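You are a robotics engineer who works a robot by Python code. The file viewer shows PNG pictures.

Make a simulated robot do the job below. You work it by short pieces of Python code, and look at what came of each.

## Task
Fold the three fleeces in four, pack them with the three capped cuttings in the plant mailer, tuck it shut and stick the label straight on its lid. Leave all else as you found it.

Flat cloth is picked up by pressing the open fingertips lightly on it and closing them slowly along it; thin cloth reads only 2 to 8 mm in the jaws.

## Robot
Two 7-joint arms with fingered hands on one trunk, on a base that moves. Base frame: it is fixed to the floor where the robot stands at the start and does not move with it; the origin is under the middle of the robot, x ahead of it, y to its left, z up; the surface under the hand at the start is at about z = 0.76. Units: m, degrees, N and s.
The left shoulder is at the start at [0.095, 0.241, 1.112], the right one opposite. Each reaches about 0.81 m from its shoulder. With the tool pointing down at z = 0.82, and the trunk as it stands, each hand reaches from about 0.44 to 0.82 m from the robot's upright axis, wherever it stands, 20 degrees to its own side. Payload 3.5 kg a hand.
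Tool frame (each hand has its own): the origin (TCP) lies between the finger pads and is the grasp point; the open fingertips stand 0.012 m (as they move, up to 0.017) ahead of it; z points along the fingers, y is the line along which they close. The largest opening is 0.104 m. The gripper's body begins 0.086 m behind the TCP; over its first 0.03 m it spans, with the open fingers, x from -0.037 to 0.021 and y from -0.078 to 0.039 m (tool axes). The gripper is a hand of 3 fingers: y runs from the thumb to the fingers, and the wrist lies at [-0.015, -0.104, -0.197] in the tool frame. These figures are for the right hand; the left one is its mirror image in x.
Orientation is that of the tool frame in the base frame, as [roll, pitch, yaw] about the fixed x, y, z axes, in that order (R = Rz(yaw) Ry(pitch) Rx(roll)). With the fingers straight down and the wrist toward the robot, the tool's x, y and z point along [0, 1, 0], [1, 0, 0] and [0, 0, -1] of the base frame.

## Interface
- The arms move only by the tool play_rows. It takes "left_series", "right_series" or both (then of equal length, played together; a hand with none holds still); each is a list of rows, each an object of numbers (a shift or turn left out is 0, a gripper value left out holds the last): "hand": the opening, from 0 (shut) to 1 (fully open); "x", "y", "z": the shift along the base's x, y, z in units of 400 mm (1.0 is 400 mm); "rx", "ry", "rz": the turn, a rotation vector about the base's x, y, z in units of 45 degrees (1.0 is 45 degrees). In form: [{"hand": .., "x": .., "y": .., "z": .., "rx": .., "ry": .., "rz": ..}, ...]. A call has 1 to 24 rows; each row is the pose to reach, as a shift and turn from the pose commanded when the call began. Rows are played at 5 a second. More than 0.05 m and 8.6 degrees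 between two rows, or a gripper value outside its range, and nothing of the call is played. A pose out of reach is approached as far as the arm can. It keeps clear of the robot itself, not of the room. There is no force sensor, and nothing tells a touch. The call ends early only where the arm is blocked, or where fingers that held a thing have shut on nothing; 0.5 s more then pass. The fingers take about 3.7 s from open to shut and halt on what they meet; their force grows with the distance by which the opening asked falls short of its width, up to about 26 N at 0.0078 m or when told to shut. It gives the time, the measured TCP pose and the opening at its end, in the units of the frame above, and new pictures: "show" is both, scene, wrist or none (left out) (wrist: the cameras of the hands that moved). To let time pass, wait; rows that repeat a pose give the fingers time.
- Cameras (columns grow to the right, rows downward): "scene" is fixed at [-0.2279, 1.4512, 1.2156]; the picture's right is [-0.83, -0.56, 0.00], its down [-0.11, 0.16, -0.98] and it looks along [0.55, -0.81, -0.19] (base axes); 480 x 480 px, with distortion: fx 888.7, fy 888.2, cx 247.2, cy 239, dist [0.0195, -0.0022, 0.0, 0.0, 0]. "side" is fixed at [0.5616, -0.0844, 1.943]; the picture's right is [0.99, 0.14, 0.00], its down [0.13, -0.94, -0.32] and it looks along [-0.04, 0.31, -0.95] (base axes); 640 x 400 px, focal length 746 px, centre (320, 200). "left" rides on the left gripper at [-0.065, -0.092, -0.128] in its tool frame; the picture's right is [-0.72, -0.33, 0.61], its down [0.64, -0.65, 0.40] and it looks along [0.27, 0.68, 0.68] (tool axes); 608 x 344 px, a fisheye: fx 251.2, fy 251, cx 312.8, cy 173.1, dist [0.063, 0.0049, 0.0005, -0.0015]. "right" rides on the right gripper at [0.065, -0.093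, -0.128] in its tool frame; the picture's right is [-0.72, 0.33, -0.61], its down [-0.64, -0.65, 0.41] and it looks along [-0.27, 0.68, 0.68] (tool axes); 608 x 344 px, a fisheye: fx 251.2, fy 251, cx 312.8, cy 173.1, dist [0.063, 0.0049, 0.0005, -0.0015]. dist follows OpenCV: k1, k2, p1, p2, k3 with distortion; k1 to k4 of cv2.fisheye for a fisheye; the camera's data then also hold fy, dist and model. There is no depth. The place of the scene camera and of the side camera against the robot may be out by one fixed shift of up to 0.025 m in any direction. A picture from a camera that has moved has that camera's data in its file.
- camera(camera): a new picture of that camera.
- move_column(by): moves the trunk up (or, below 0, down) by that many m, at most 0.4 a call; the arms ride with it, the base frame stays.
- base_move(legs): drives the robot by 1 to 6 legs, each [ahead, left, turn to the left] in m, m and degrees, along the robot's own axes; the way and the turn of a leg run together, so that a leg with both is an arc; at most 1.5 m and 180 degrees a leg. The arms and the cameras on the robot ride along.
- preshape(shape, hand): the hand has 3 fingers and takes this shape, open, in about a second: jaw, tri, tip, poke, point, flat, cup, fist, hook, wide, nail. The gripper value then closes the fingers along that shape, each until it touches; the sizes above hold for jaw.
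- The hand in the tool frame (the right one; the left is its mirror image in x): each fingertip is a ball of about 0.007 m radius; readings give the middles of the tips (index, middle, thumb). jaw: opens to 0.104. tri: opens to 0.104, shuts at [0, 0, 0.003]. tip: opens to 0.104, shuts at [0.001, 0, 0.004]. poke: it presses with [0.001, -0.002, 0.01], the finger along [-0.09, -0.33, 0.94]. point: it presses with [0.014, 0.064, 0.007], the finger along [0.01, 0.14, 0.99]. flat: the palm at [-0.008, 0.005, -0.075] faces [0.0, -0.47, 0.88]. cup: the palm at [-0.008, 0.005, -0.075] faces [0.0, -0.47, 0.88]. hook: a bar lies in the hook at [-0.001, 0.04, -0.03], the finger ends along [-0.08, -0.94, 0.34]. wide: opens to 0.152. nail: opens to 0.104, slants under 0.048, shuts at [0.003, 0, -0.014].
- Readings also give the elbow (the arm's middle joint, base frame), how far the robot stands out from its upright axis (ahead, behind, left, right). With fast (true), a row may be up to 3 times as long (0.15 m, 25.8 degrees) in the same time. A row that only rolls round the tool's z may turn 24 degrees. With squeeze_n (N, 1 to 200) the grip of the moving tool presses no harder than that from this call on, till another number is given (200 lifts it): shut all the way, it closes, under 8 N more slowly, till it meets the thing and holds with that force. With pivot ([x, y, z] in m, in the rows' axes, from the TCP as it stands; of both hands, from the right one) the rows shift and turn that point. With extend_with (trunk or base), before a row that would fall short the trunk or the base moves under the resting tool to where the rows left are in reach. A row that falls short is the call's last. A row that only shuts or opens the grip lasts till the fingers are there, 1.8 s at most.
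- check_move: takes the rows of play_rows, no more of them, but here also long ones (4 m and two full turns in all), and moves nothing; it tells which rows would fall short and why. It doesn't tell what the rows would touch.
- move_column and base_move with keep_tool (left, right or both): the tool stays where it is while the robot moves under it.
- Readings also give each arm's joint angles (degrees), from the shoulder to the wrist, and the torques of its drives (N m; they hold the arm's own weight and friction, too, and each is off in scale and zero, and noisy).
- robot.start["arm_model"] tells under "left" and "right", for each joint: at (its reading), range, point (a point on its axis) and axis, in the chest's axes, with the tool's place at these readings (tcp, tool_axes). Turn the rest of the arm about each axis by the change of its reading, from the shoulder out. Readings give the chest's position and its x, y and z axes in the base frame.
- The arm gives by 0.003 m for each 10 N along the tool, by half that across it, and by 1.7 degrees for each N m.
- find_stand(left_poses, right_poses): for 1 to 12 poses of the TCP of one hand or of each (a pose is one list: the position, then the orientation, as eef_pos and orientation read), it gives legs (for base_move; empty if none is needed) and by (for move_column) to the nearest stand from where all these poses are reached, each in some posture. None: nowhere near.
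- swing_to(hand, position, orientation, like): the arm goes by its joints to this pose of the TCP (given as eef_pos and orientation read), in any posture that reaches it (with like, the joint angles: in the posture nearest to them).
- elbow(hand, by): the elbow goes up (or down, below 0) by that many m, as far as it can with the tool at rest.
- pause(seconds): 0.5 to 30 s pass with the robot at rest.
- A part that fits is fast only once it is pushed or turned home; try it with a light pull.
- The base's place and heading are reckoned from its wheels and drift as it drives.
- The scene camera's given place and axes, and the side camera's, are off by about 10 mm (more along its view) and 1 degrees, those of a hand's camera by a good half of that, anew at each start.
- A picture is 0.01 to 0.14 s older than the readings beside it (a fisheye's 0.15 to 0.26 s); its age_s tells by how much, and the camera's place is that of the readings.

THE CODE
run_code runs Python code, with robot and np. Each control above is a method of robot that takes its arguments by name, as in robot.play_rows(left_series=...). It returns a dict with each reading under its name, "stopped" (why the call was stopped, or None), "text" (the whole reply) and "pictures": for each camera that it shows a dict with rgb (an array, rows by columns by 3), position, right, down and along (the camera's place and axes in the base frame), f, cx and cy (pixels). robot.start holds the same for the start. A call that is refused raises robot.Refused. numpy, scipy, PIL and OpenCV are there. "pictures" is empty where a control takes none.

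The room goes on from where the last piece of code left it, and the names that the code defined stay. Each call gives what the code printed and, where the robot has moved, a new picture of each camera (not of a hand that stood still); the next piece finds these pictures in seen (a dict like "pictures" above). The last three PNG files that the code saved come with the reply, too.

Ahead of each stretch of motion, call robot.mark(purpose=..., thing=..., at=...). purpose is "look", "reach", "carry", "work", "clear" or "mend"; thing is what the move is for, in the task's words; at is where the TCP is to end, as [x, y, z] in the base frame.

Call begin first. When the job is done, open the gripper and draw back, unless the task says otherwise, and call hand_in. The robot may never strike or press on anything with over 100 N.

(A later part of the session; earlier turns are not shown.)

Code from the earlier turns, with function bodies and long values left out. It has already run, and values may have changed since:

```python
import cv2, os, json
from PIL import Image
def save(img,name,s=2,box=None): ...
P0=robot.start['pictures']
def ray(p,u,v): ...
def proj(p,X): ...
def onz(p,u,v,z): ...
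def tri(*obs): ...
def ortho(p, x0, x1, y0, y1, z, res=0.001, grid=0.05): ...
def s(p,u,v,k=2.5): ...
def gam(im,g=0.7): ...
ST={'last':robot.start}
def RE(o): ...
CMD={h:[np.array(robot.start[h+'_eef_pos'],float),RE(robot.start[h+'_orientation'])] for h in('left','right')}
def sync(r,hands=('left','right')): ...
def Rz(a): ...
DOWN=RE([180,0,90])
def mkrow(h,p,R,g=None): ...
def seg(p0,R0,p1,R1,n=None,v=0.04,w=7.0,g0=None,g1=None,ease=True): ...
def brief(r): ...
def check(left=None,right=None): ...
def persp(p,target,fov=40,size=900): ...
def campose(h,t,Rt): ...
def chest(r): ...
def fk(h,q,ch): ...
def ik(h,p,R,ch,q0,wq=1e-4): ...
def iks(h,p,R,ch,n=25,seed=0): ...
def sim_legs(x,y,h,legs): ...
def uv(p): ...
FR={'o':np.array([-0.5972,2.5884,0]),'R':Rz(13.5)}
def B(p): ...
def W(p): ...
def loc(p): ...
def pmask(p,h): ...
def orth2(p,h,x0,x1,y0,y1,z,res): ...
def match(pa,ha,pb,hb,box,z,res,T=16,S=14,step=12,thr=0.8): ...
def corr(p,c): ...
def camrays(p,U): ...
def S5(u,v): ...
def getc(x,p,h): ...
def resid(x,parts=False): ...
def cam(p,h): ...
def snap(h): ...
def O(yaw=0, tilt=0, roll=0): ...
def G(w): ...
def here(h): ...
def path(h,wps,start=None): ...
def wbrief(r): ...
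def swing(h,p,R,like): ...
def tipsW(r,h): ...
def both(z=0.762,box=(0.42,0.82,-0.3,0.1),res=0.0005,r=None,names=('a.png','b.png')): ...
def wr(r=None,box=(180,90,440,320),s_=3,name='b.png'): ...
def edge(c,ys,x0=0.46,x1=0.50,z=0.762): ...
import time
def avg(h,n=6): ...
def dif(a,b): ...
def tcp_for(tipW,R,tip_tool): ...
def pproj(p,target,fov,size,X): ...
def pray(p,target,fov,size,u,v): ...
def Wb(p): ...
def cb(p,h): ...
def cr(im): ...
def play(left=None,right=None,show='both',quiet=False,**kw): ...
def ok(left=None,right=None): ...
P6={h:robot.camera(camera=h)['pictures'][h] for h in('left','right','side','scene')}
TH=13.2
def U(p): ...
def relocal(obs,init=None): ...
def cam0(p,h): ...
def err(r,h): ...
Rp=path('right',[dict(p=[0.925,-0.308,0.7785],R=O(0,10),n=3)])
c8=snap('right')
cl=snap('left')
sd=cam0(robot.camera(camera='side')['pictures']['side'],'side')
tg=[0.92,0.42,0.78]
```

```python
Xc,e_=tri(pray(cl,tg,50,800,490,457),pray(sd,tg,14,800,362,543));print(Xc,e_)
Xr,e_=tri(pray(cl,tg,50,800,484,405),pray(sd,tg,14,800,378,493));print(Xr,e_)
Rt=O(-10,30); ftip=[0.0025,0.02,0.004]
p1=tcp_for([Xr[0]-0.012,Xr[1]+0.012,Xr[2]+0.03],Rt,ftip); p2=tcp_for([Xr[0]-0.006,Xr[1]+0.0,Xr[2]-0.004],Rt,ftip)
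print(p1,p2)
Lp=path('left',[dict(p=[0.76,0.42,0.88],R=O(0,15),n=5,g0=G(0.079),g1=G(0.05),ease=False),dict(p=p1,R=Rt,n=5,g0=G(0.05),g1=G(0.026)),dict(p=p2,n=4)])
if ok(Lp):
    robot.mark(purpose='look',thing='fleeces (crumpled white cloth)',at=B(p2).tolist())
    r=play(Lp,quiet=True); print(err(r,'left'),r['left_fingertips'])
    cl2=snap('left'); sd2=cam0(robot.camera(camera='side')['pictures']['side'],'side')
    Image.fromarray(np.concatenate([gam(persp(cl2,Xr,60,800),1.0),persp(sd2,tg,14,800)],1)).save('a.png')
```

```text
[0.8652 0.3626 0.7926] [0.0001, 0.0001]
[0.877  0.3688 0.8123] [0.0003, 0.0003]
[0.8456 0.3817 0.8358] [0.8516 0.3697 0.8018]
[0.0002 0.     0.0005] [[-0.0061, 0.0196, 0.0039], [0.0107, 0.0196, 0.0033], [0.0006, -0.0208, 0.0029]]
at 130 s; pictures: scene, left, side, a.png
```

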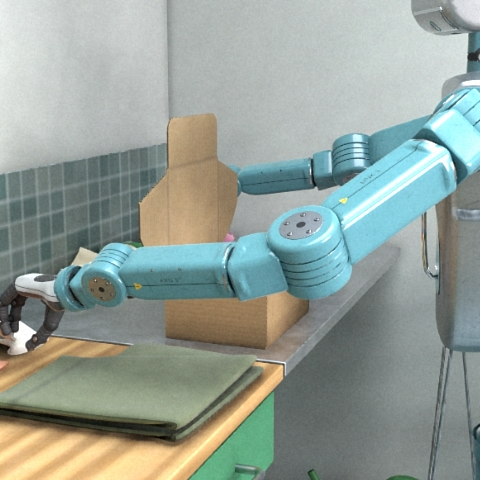

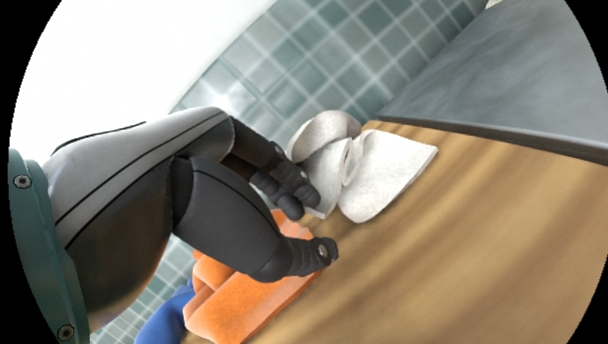

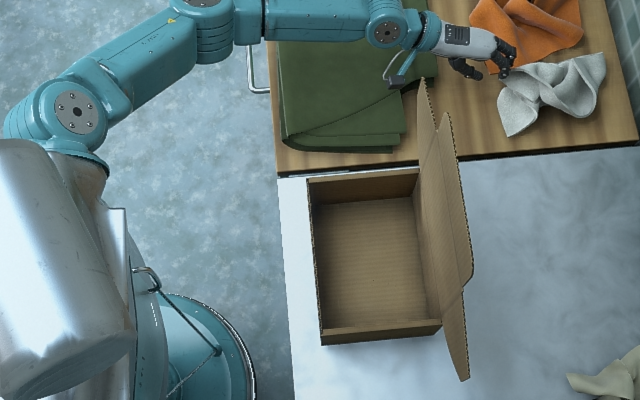

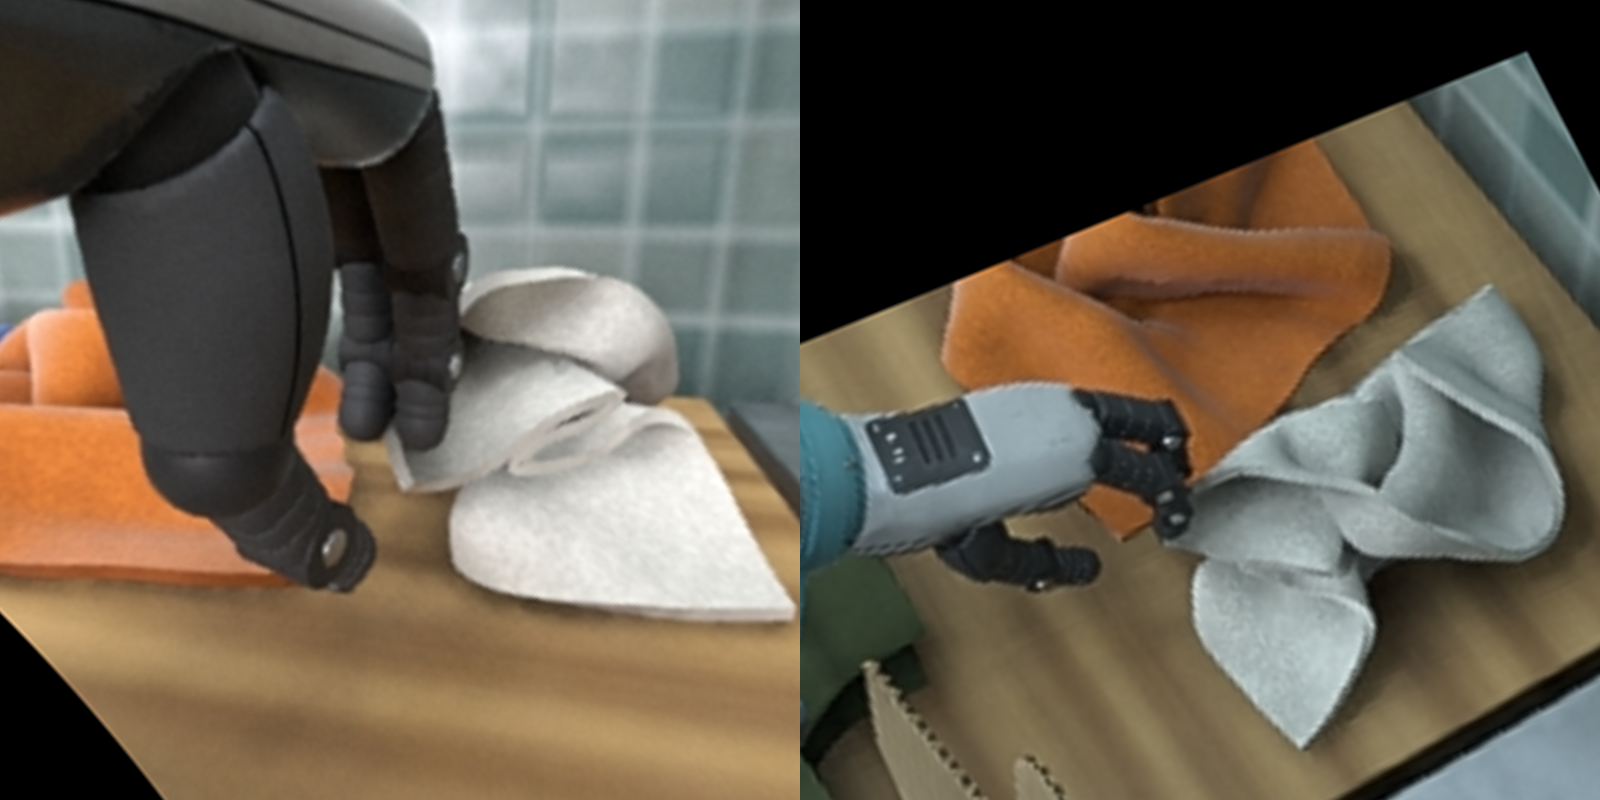

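```python
p3=p2+[0.012,0.004,-0.008]
Lp=path('left',[dict(p=p3,n=4)])
if ok(Lp):
    robot.mark(purpose='look',thing='fleeces (crumpled white cloth)',at=B(p3).tolist())
    t0=time.time();ts=r['time_s']
    r=play(Lp,quiet=True,show='none'); print(err(r,'left'),r['left_fingertips'],time.time()-t0,r['time_s']-ts)
    cl2=snap('left'); sd2=cam0(robot.camera(camera='side')['pictures']['side'],'side')
    Image.fromarray(np.concatenate([gam(persp(cl2,Xr,60,800),1.0),persp(sd2,tg,14,800)],1)).save('a.png')
```

```text
[ 0.0001 -0.0002  0.0004] [[-0.0061, 0.0196, 0.0039], [0.0107, 0.0196, 0.0033], [0.0006, -0.0208, 0.0029]] 5.657519102096558 1.3000000000000114
at 131 s; pictures: scene, left, side, a.png
```

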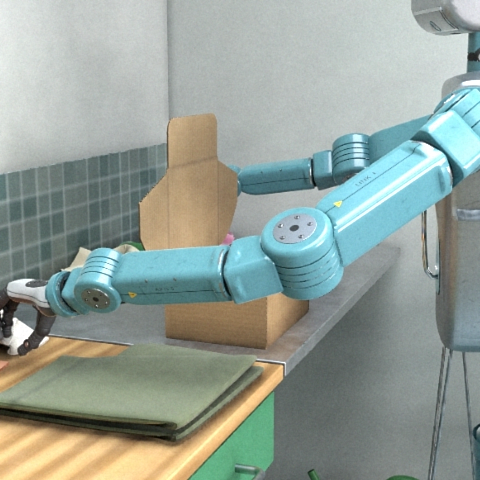

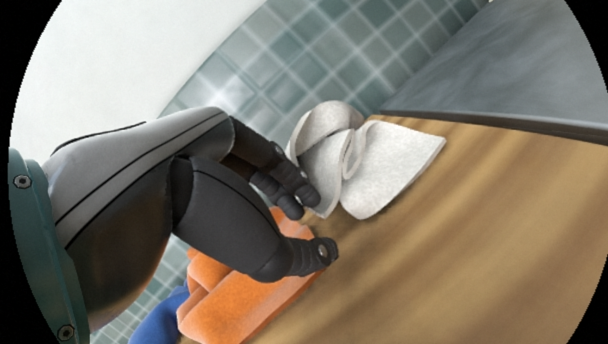

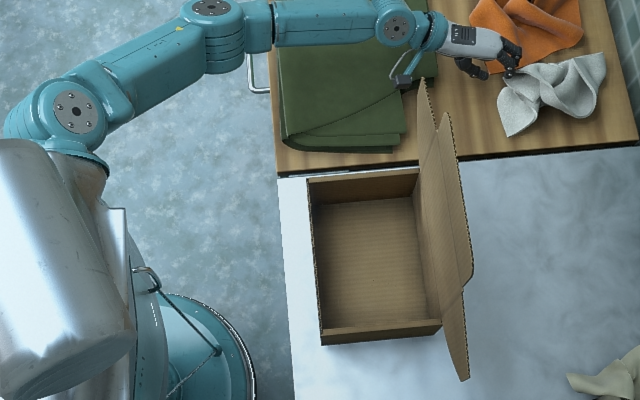

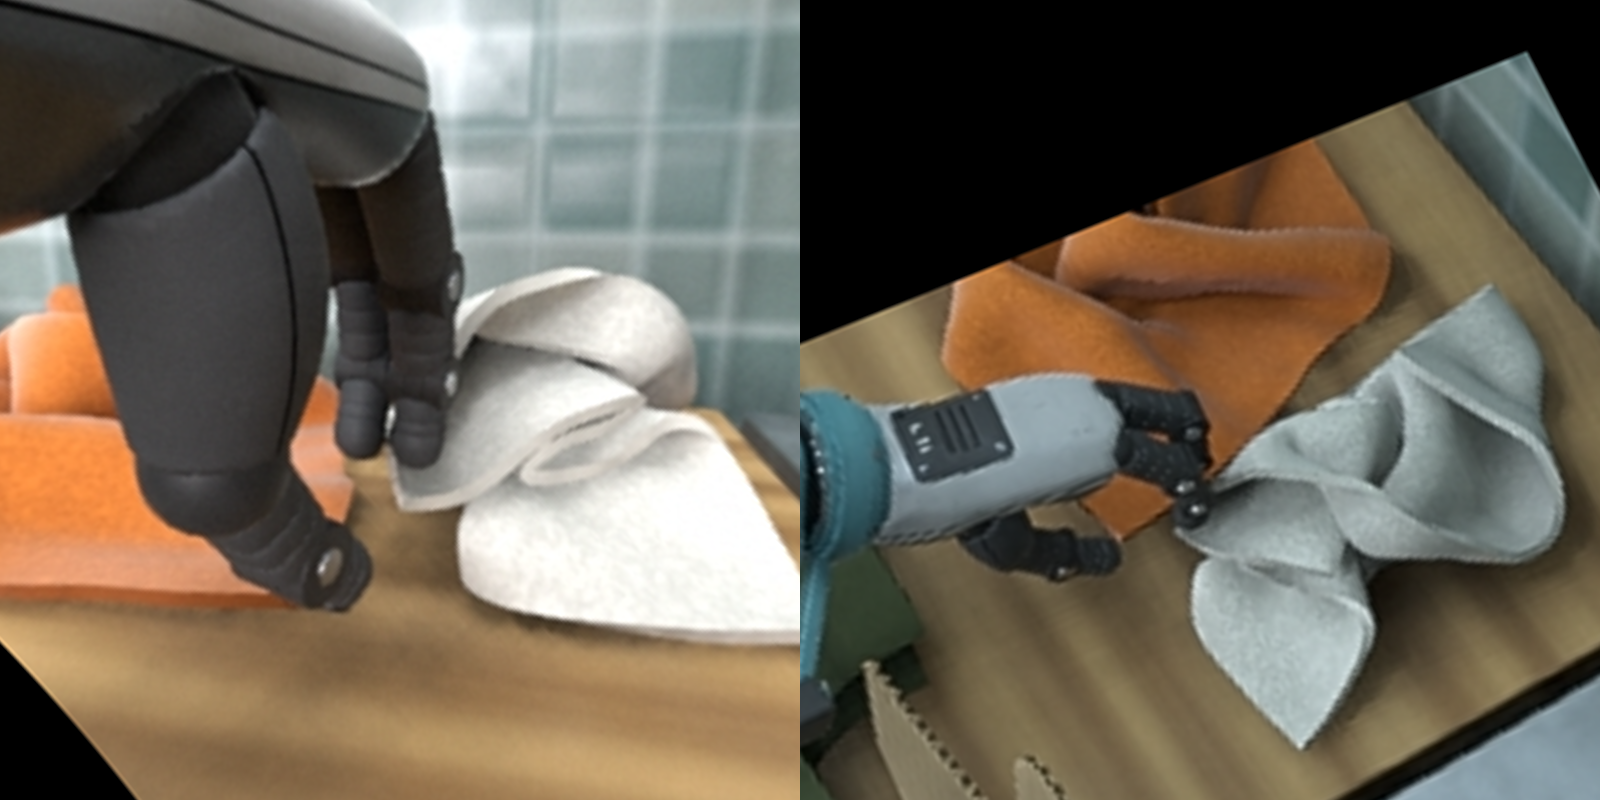

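```python
cr_=snap('right'); cr_['rgb']=avg('right',8).astype(np.uint8)
cl_=snap('left'); cl_['rgb']=avg('left',8).astype(np.uint8)
save(gam(cr_['rgb']),'a.png',5,(70,0,370,200))
save(cl_['rgb'],'b.png',5,(130,90,460,344))
save(gam(cr_['rgb']),'c.png',5,(240,90,500,344))
```

```text
at 131 s; pictures: a.png, b.png, c.png
```

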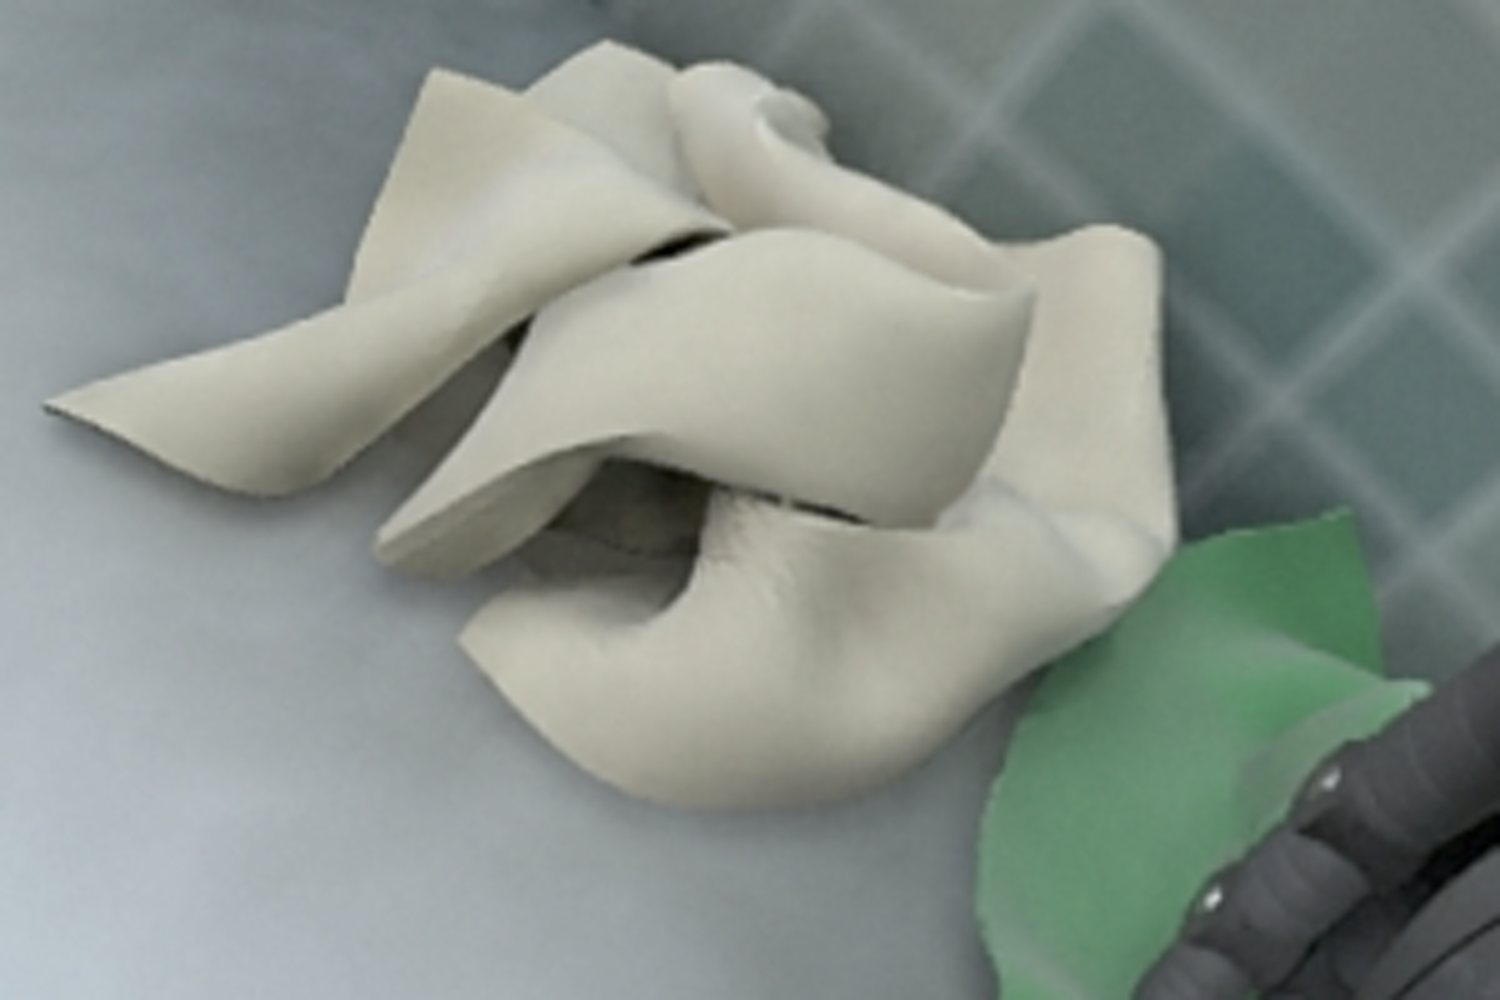

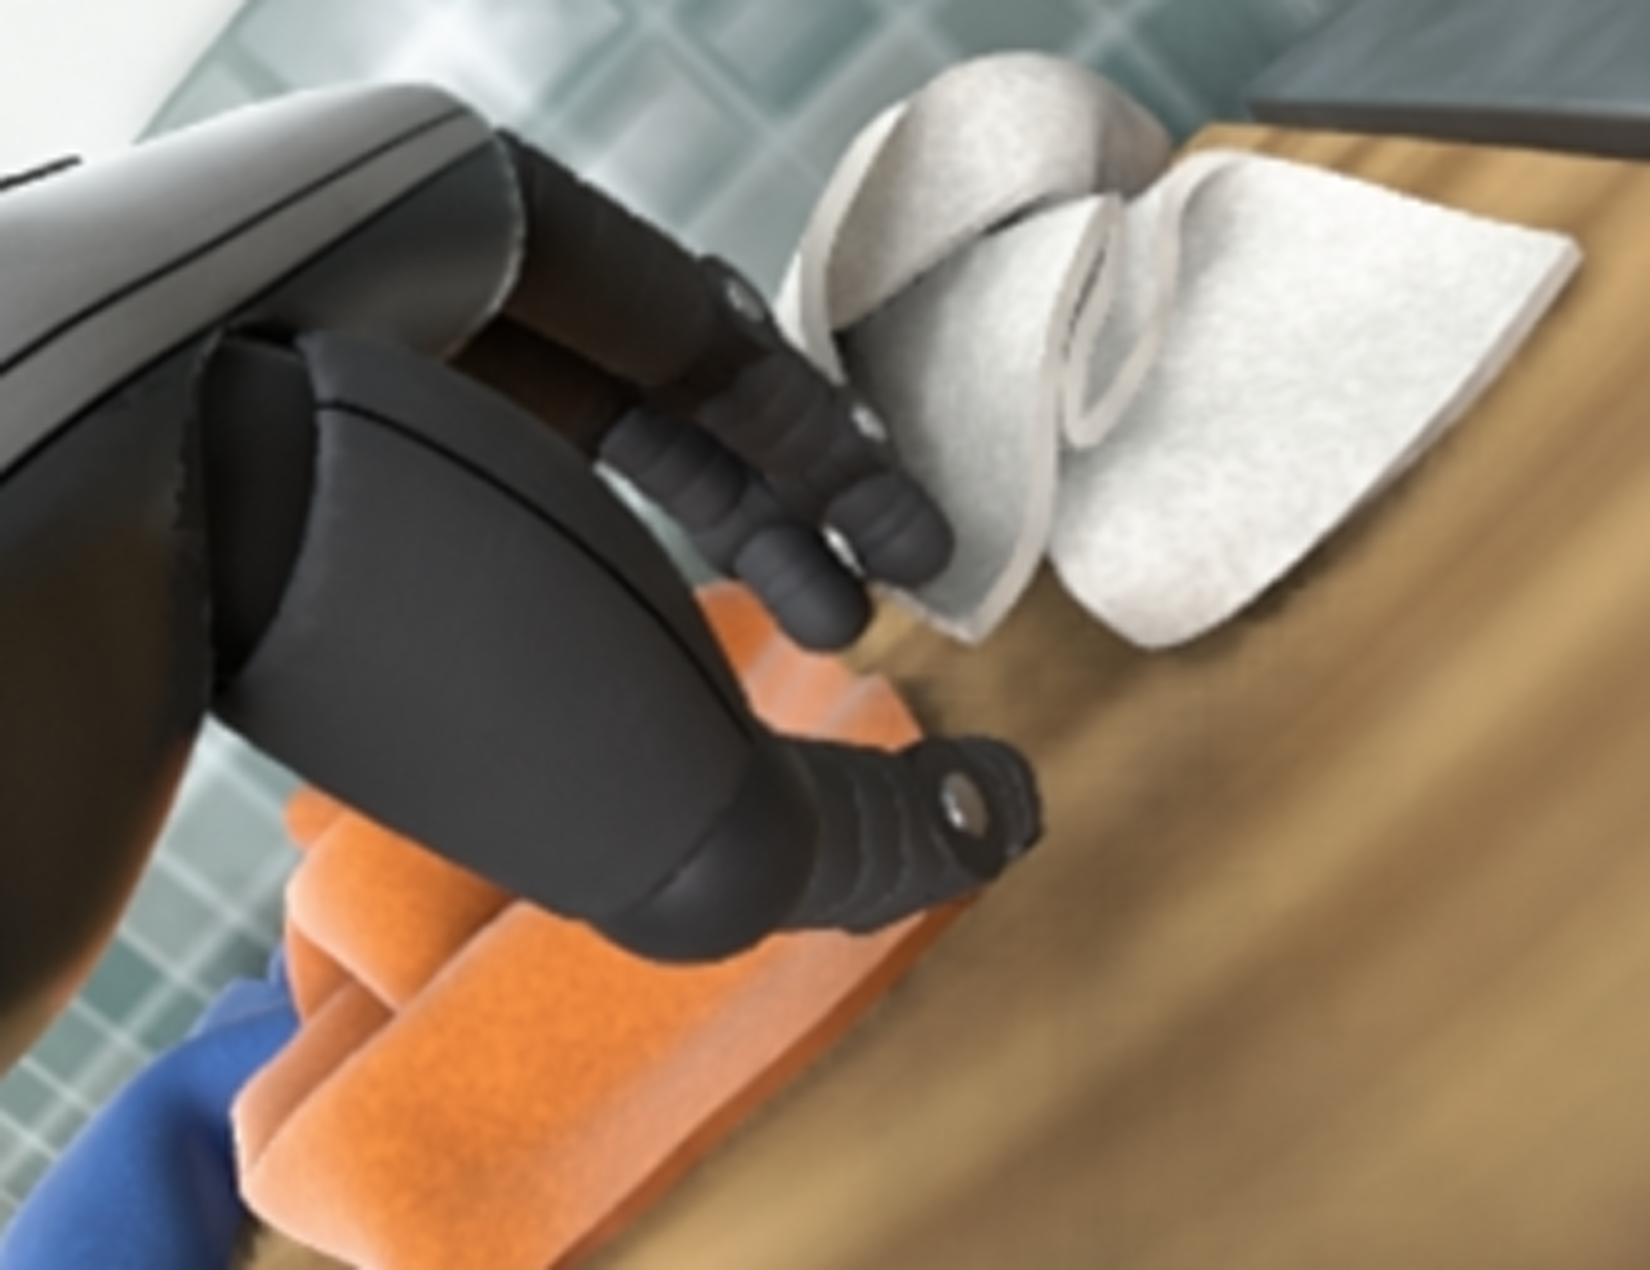

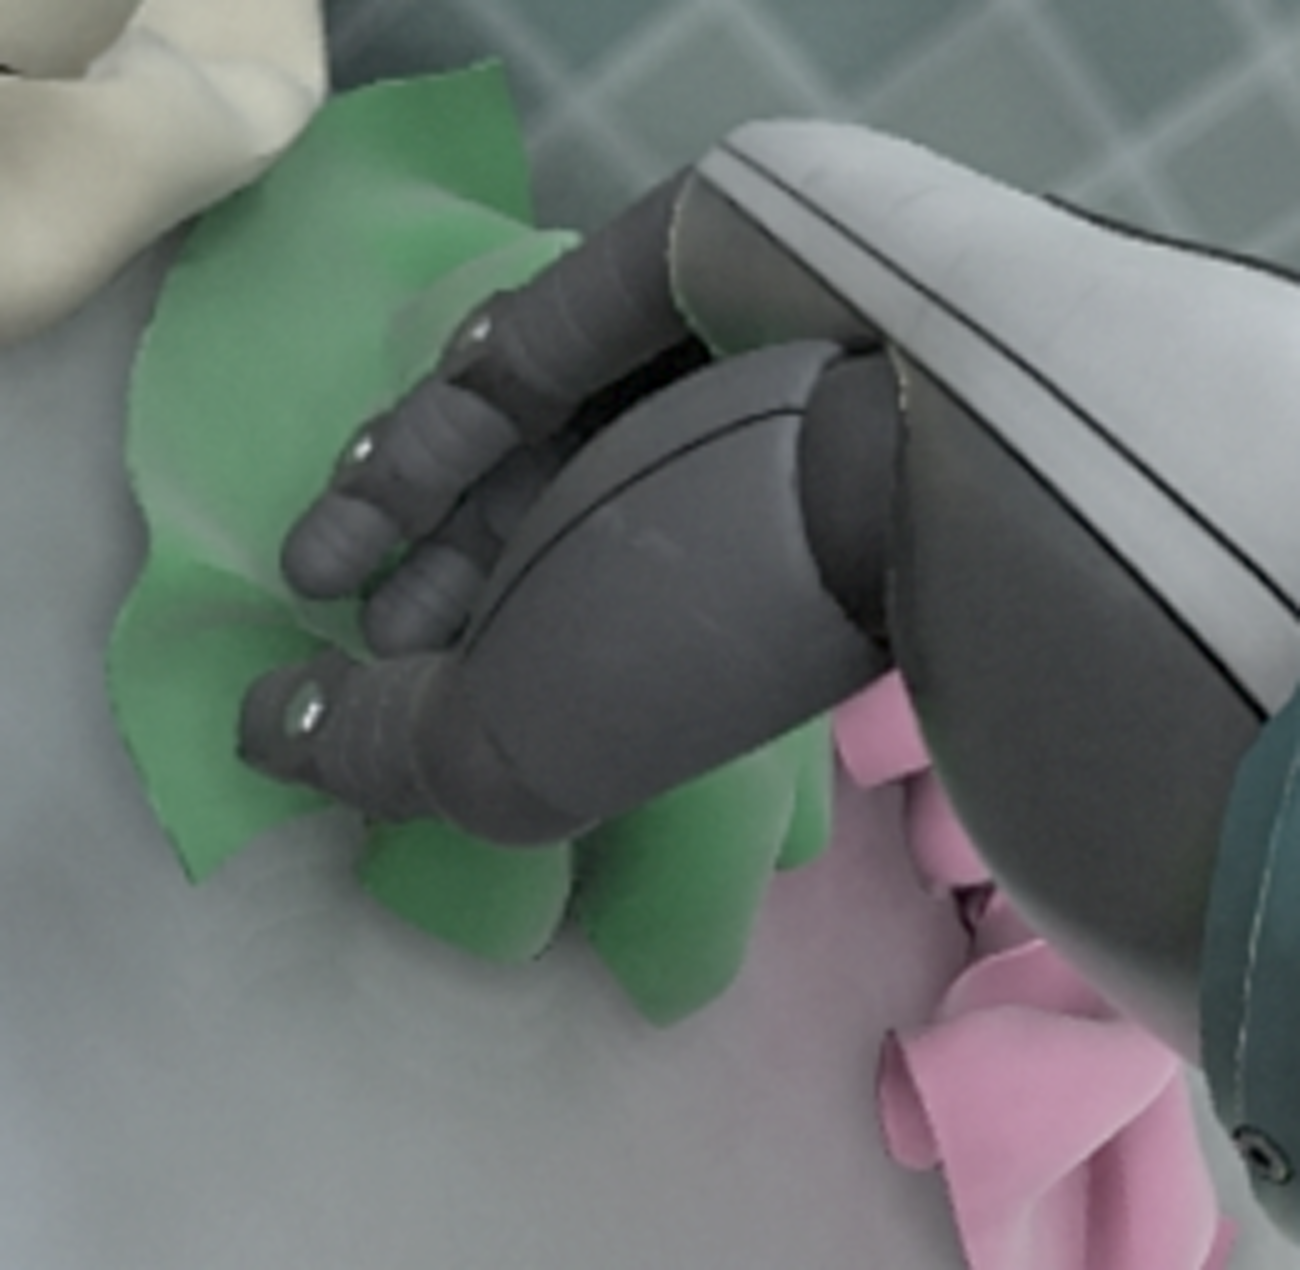

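```python
robot.mark(purpose='clear',thing='crumpled white cloth',at=B([0.60,0.36,0.93]).tolist())
for wps in([dict(p=p3+[-0.02,0.0,0.015],n=3),dict(p=[0.74,0.42,0.88],R=O(0,15),n=6)],[dict(p=[0.62,0.38,0.92],R=O(0,0),n=7)]):
    Lp=path('left',wps)
    if ok(Lp):
        t0=time.time();ts=r['time_s']
        r=play(Lp,quiet=True,show='none'); print(time.time()-t0,r['time_s']-ts)
```

```text
15.117223978042603 2.1999999999999886
7.224142789840698 1.8000000000000114
at 135 s; pictures: scene, left, side
```

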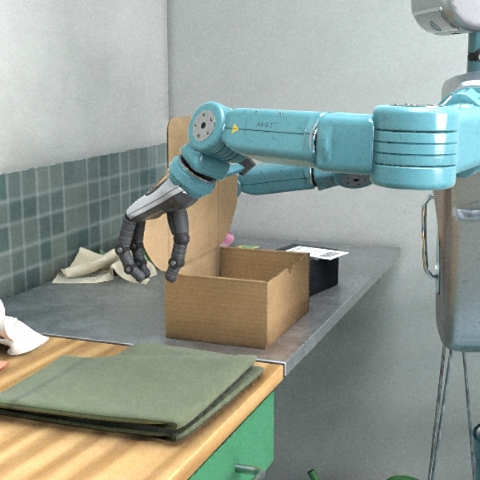

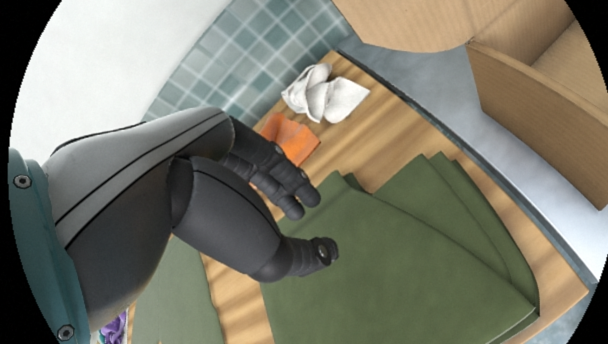

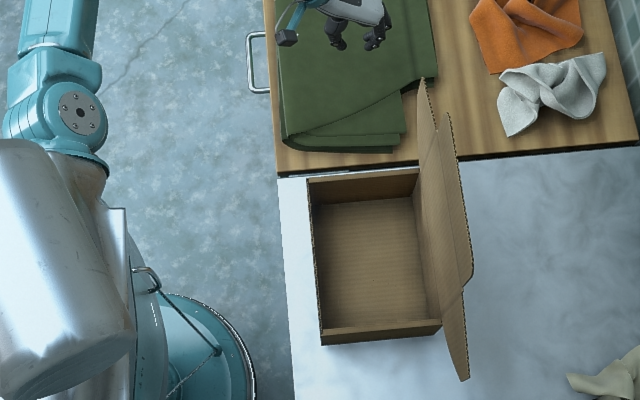

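```python
def toolview(p,t,R,x0=0.0,yr=(-0.2,0.1),zr=(-0.25,0.03),res=0.0005):
    ys_=np.arange(yr[1],yr[0],-res); zs_=np.arange(zr[0],zr[1],res)
    ZZ,YY=np.meshgrid(zs_,ys_,indexing='ij')
    X=np.stack([np.full_like(YY,x0),YY,ZZ],-1)@R.as_matrix().T+t
    U_=proj(p,X).astype(np.float32); im=np.ascontiguousarray(gam(cv2.remap(p['rgb'],U_[...,0],U_[...,1],cv2.INTER_CUBIC)))
    ov=im.copy()
    for y in np.arange(-0.2,0.1,0.02): c=int((yr[1]-y)/res); cv2.line(ov,(c,0),(c,2000),(255,255,0),1); cv2.putText(im,'%d'%round(y*100),(c+2,12),0,0.4,(255,0,0),1);cv2.putText(ov,'%d'%round(y*100),(c+2,12),0,0.4,(255,0,0),1)
    for z in np.arange(-0.24,0.03,0.02): c=int((z-zr[0])/res); cv2.line(ov,(0,c),(2000,c),(255,255,0),1); cv2.putText(im,'%d'%round(z*100),(2,c-2),0,0.4,(255,0,0),1);cv2.putText(ov,'%d'%round(z*100),(2,c-2),0,0.4,(255,0,0),1)
    return cv2.addWeighted(im,0.65,ov,0.35,0)
def fix(h): return cam0(robot.camera(camera=h)['pictures'][h],h)
r=ST['last']; RW=lambda R: FR['R'].inv()*R
a=toolview(fix('scene'),W(r['left_eef_pos']),RW(RE(r['left_orientation'])),yr=(-0.16,0.1))
b=toolview(cam0(P6['scene'],'scene'),W([0.4842,0.3085,0.9798]),RW(RE([174.9,0,103.1])),yr=(-0.16,0.1))
c=toolview(cam0(P0['scene'],'scene'),U(robot.start['left_eef_pos']),Rz(-TH)*DOWN,yr=(-0.16,0.1))
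Image.fromarray(np.concatenate([a,b,c],1)).save('a.png')
```

```text
at 135 s; pictures: a.png
```

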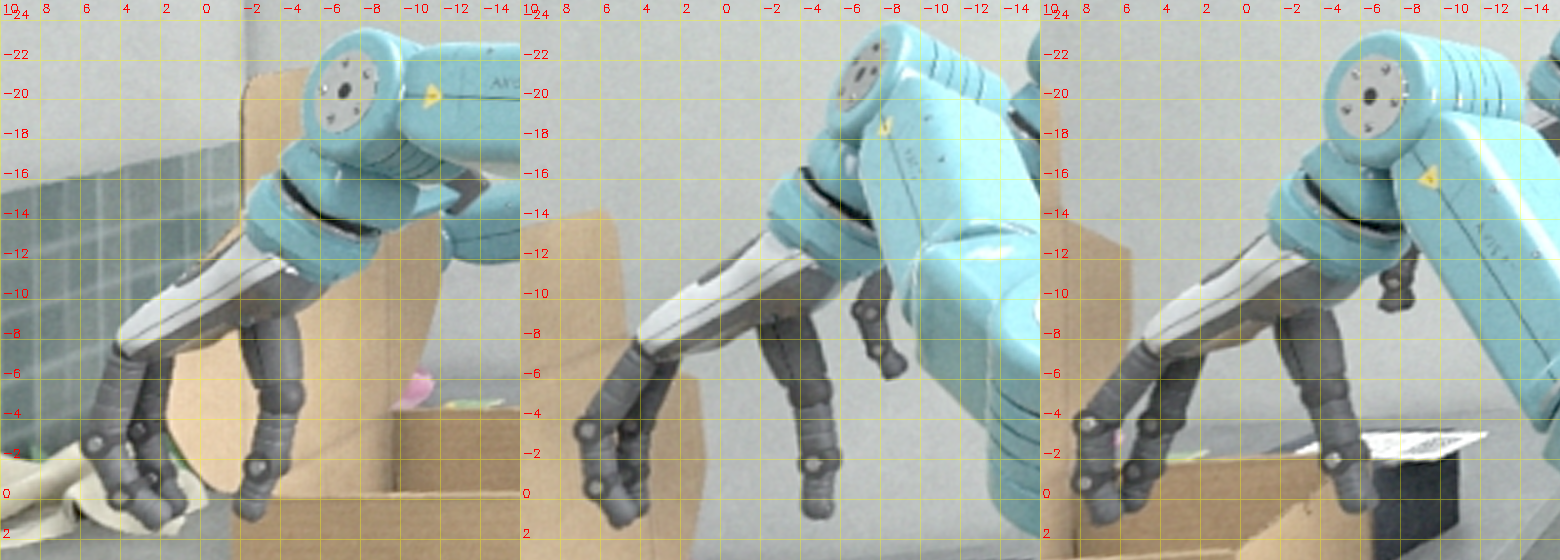

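```python
Lp1=path('left',[dict(p=[0.615,0.20,0.905],R=O(-5,3),n=5,g0=G(0.026),g1=G(0.035),ease=False),dict(p=[0.615,0.075,0.895],R=O(0,5),n=4,ease=False),dict(p=[0.63,0.068,0.795],R=O(0,10),n=5)])
Lp2=path('left',[dict(p=[0.80,0.068,0.795],R=O(0,10),n=10,ease=False),dict(p=[0.92,0.068,0.812],R=O(0,19),n=8,ease=False)],start=Lp1[-1])
print(ok(Lp1),ok(Lp1[-3:]+Lp2))
```

```text
True True
at 135 s; pictures: scene, side
```

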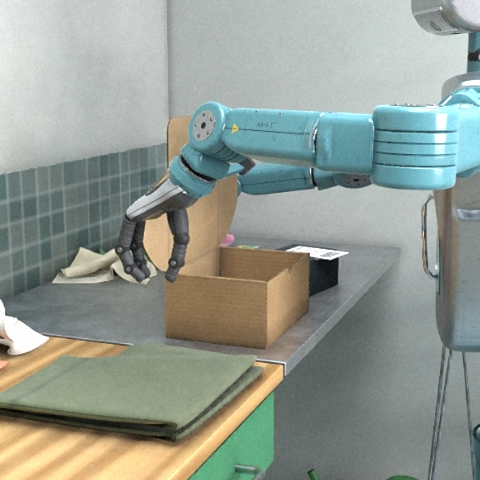

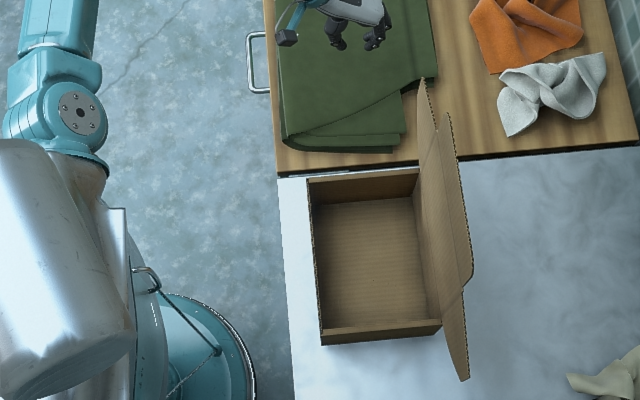

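```python
robot.mark(purpose='reach',thing='plant mailer',at=B([0.63,0.068,0.795]).tolist())
r=play(Lp1+path('left',[dict(p=[0.652,0.068,0.795],n=3,ease=False)],start=Lp1[-1]),quiet=True,show='none'); print(err(r,'left'),r['left_fingertips'])
sd=fix('side'); Image.fromarray(ortho(sd,0.42,1.1,-0.17,0.35,0.87,res=0.0007)).save('a.png')
```

```text
[-0.0002  0.0003  0.0002] [[-0.0052, 0.0251, 0.0039], [0.0107, 0.024, 0.0043], [-0.0002, -0.0244, 0.0034]]
at 139 s; pictures: scene, left, side, a.png
```

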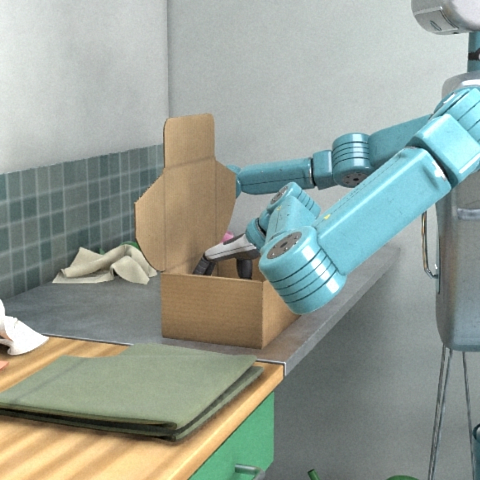

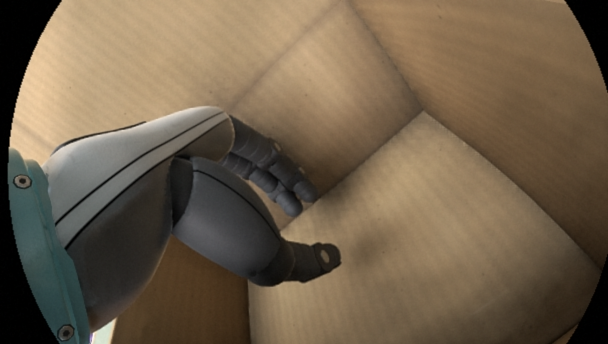

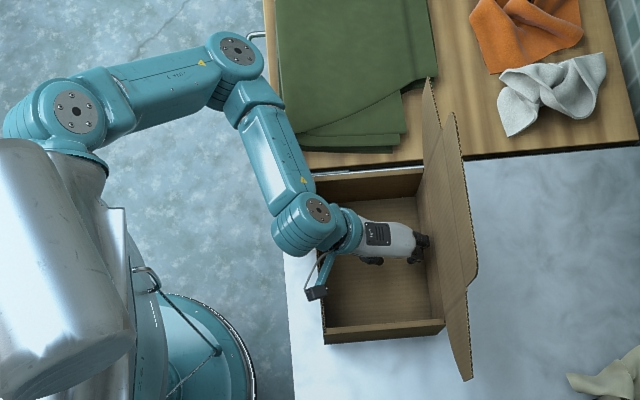

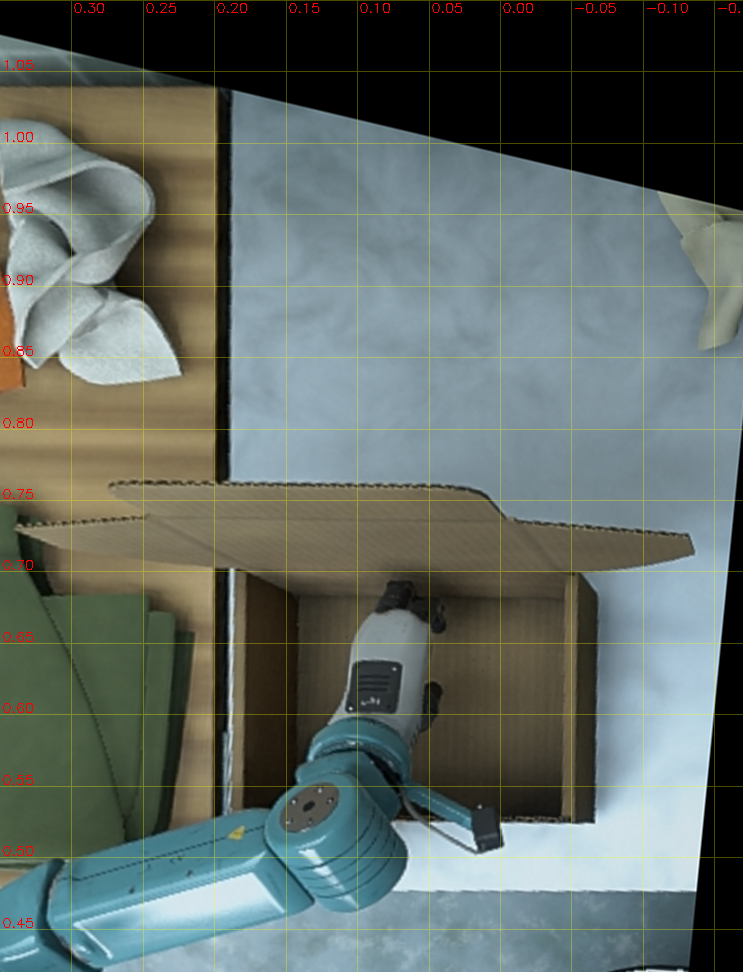

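```python
robot.mark(purpose='work',thing='plant mailer',at=B([0.92,0.062,0.812]).tolist())
Lp=path('left',[dict(p=[0.70,0.062,0.795],n=4,ease=False),dict(p=[0.80,0.062,0.795],R=O(0,10),n=7,ease=False),dict(p=[0.905,0.062,0.808],R=O(0,17),n=7,ease=False),dict(p=[0.92,0.062,0.81],R=O(0,18),n=2)])
if ok(Lp):
    r=play(Lp,quiet=True,show='none'); print(err(r,'left'),r['left_fingertips'])
sd=fix('side'); Image.fromarray(ortho(sd,0.42,1.1,-0.17,0.35,0.87,res=0.0007)).save('a.png')
```

```text
[-0.0004 -0.0002  0.0009] [[-0.0061, 0.0244, 0.0027], [0.011, 0.0245, 0.0046], [-0.0002, -0.0244, 0.0034]]
at 144 s; pictures: scene, left, side, a.png
```

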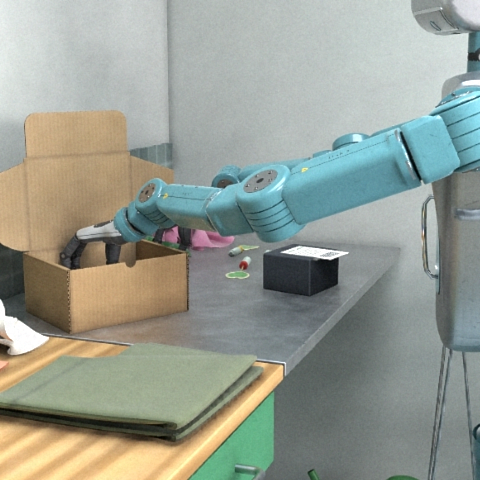

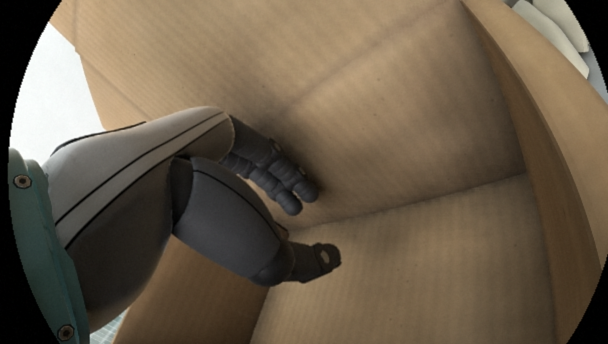

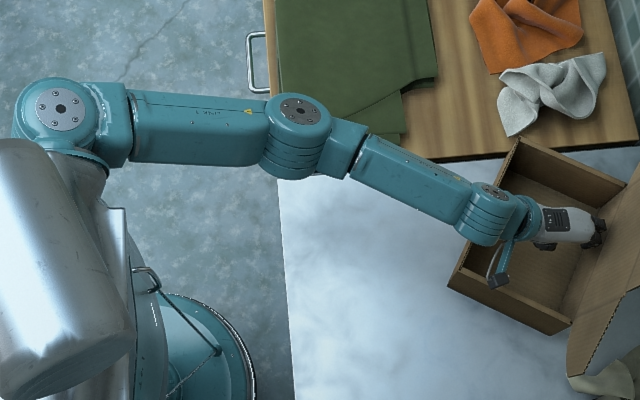

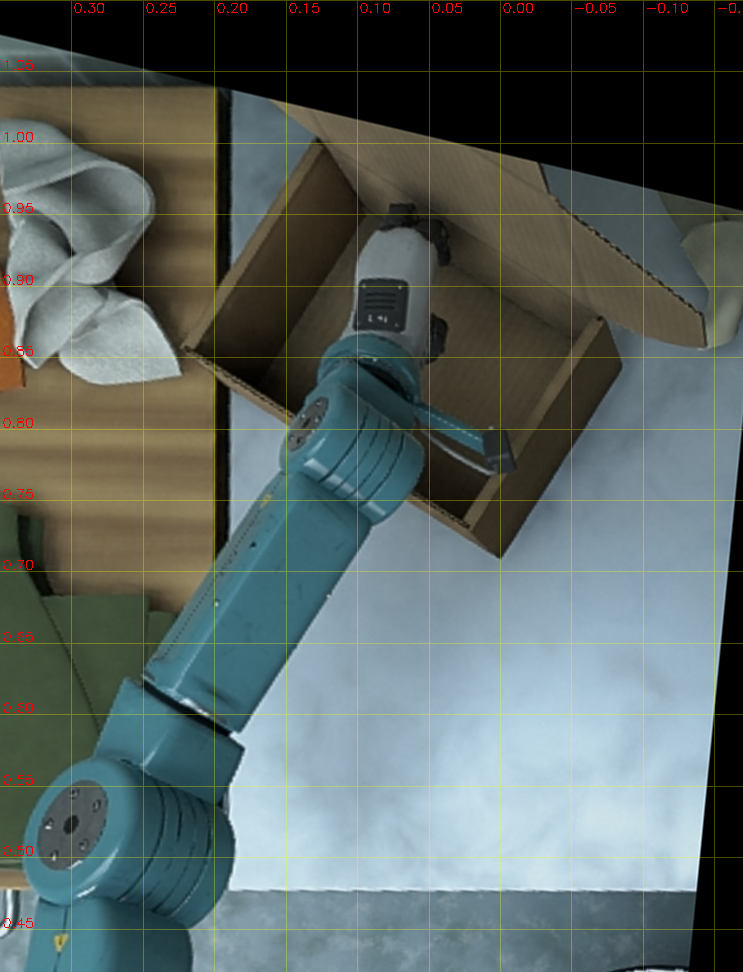

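```python
def dv(a): return np.array([np.cos(np.radians(a)),np.sin(np.radians(a)),0])
c0_=np.array([0.7445,0.049,0.80])
t0_=c0_-0.058*dv(-30); t1_=c0_+0.06*dv(-30)-0.046*dv(-20)
Lp=path('left',[dict(p=[0.895,0.07,0.83],R=O(-5,15),n=2,ease=False),dict(p=[0.86,0.075,0.895],R=O(-12,12),n=3,ease=False),dict(p=[t0_[0]+0.005,t0_[1],0.895],R=O(-28,15),n=6),dict(p=t0_,R=O(-30,18),n=4),dict(p=t1_,R=O(-20,18),n=7)])
if ok(Lp):
    robot.mark(purpose='mend',thing='plant mailer',at=B(t1_).tolist())
    r=play(Lp,quiet=True,show='none'); print(err(r,'left'),r['left_fingertips'],t1_)
sd=fix('side'); Image.fromarray(ortho(sd,0.6,1.1,-0.17,0.35,0.87,res=0.0007)).save('a.png')
```

```text
[-0.0002 -0.0003  0.0003] [[-0.005, 0.0252, 0.0041], [0.0112, 0.0245, 0.0025], [-0.0002, -0.0244, 0.0034]] [0.7532 0.0347 0.8   ]
at 149 s; pictures: scene, left, side, a.png
```

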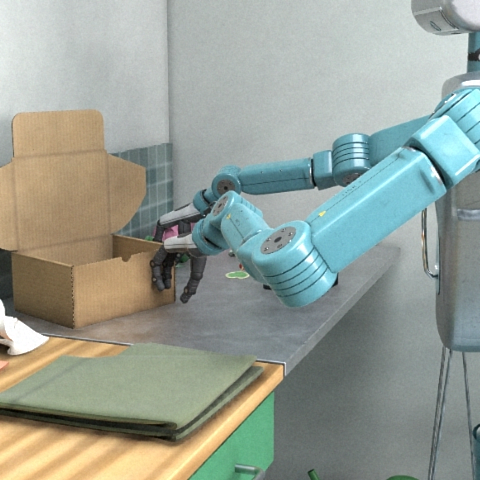

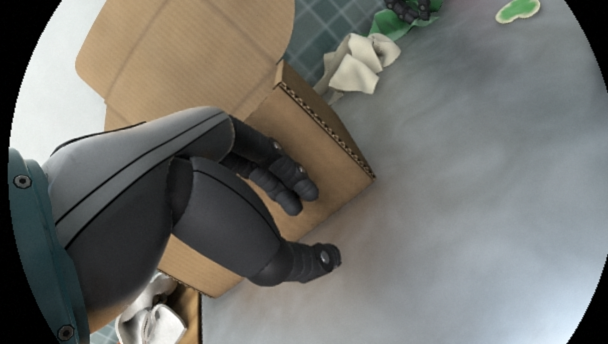

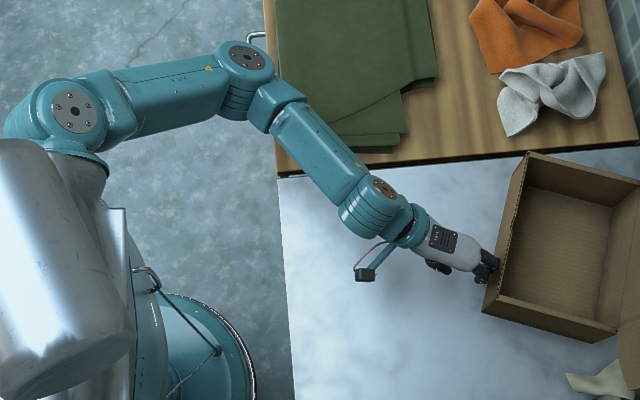

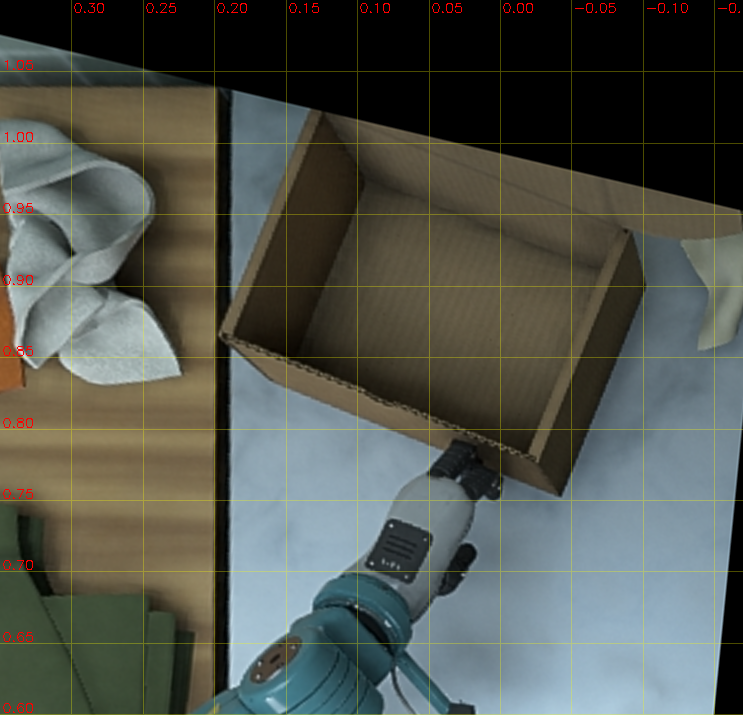

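```python
Lp=path('left',[dict(p=[0.738,0.006,0.80],R=O(-15,18),n=3),dict(p=[0.792,-0.004,0.80],R=O(-8,18),n=6)])
if ok(Lp):
    robot.mark(purpose='mend',thing='plant mailer',at=B([0.792,-0.004,0.80]).tolist())
    r=play(Lp,quiet=True,show='none'); print(err(r,'left'),r['left_fingertips'])
sd=fix('side'); Image.fromarray(ortho(sd,0.6,1.1,-0.17,0.35,0.87,res=0.0007)).save('a.png')
cr_=snap('right');cl_=snap('left')
tg=[0.92,-0.3,0.775]
Image.fromarray(np.concatenate([gam(persp(cr_,tg,60,800)),gam(persp(cl_,tg,35,800))],1)).save('b.png')
```

```text
[0.0001 0.0002 0.0005] [[-0.005, 0.0252, 0.0041], [0.0112, 0.0253, 0.0043], [-0.0002, -0.0244, 0.0034]]
at 151 s; pictures: scene, left, side, a.png, b.png
```

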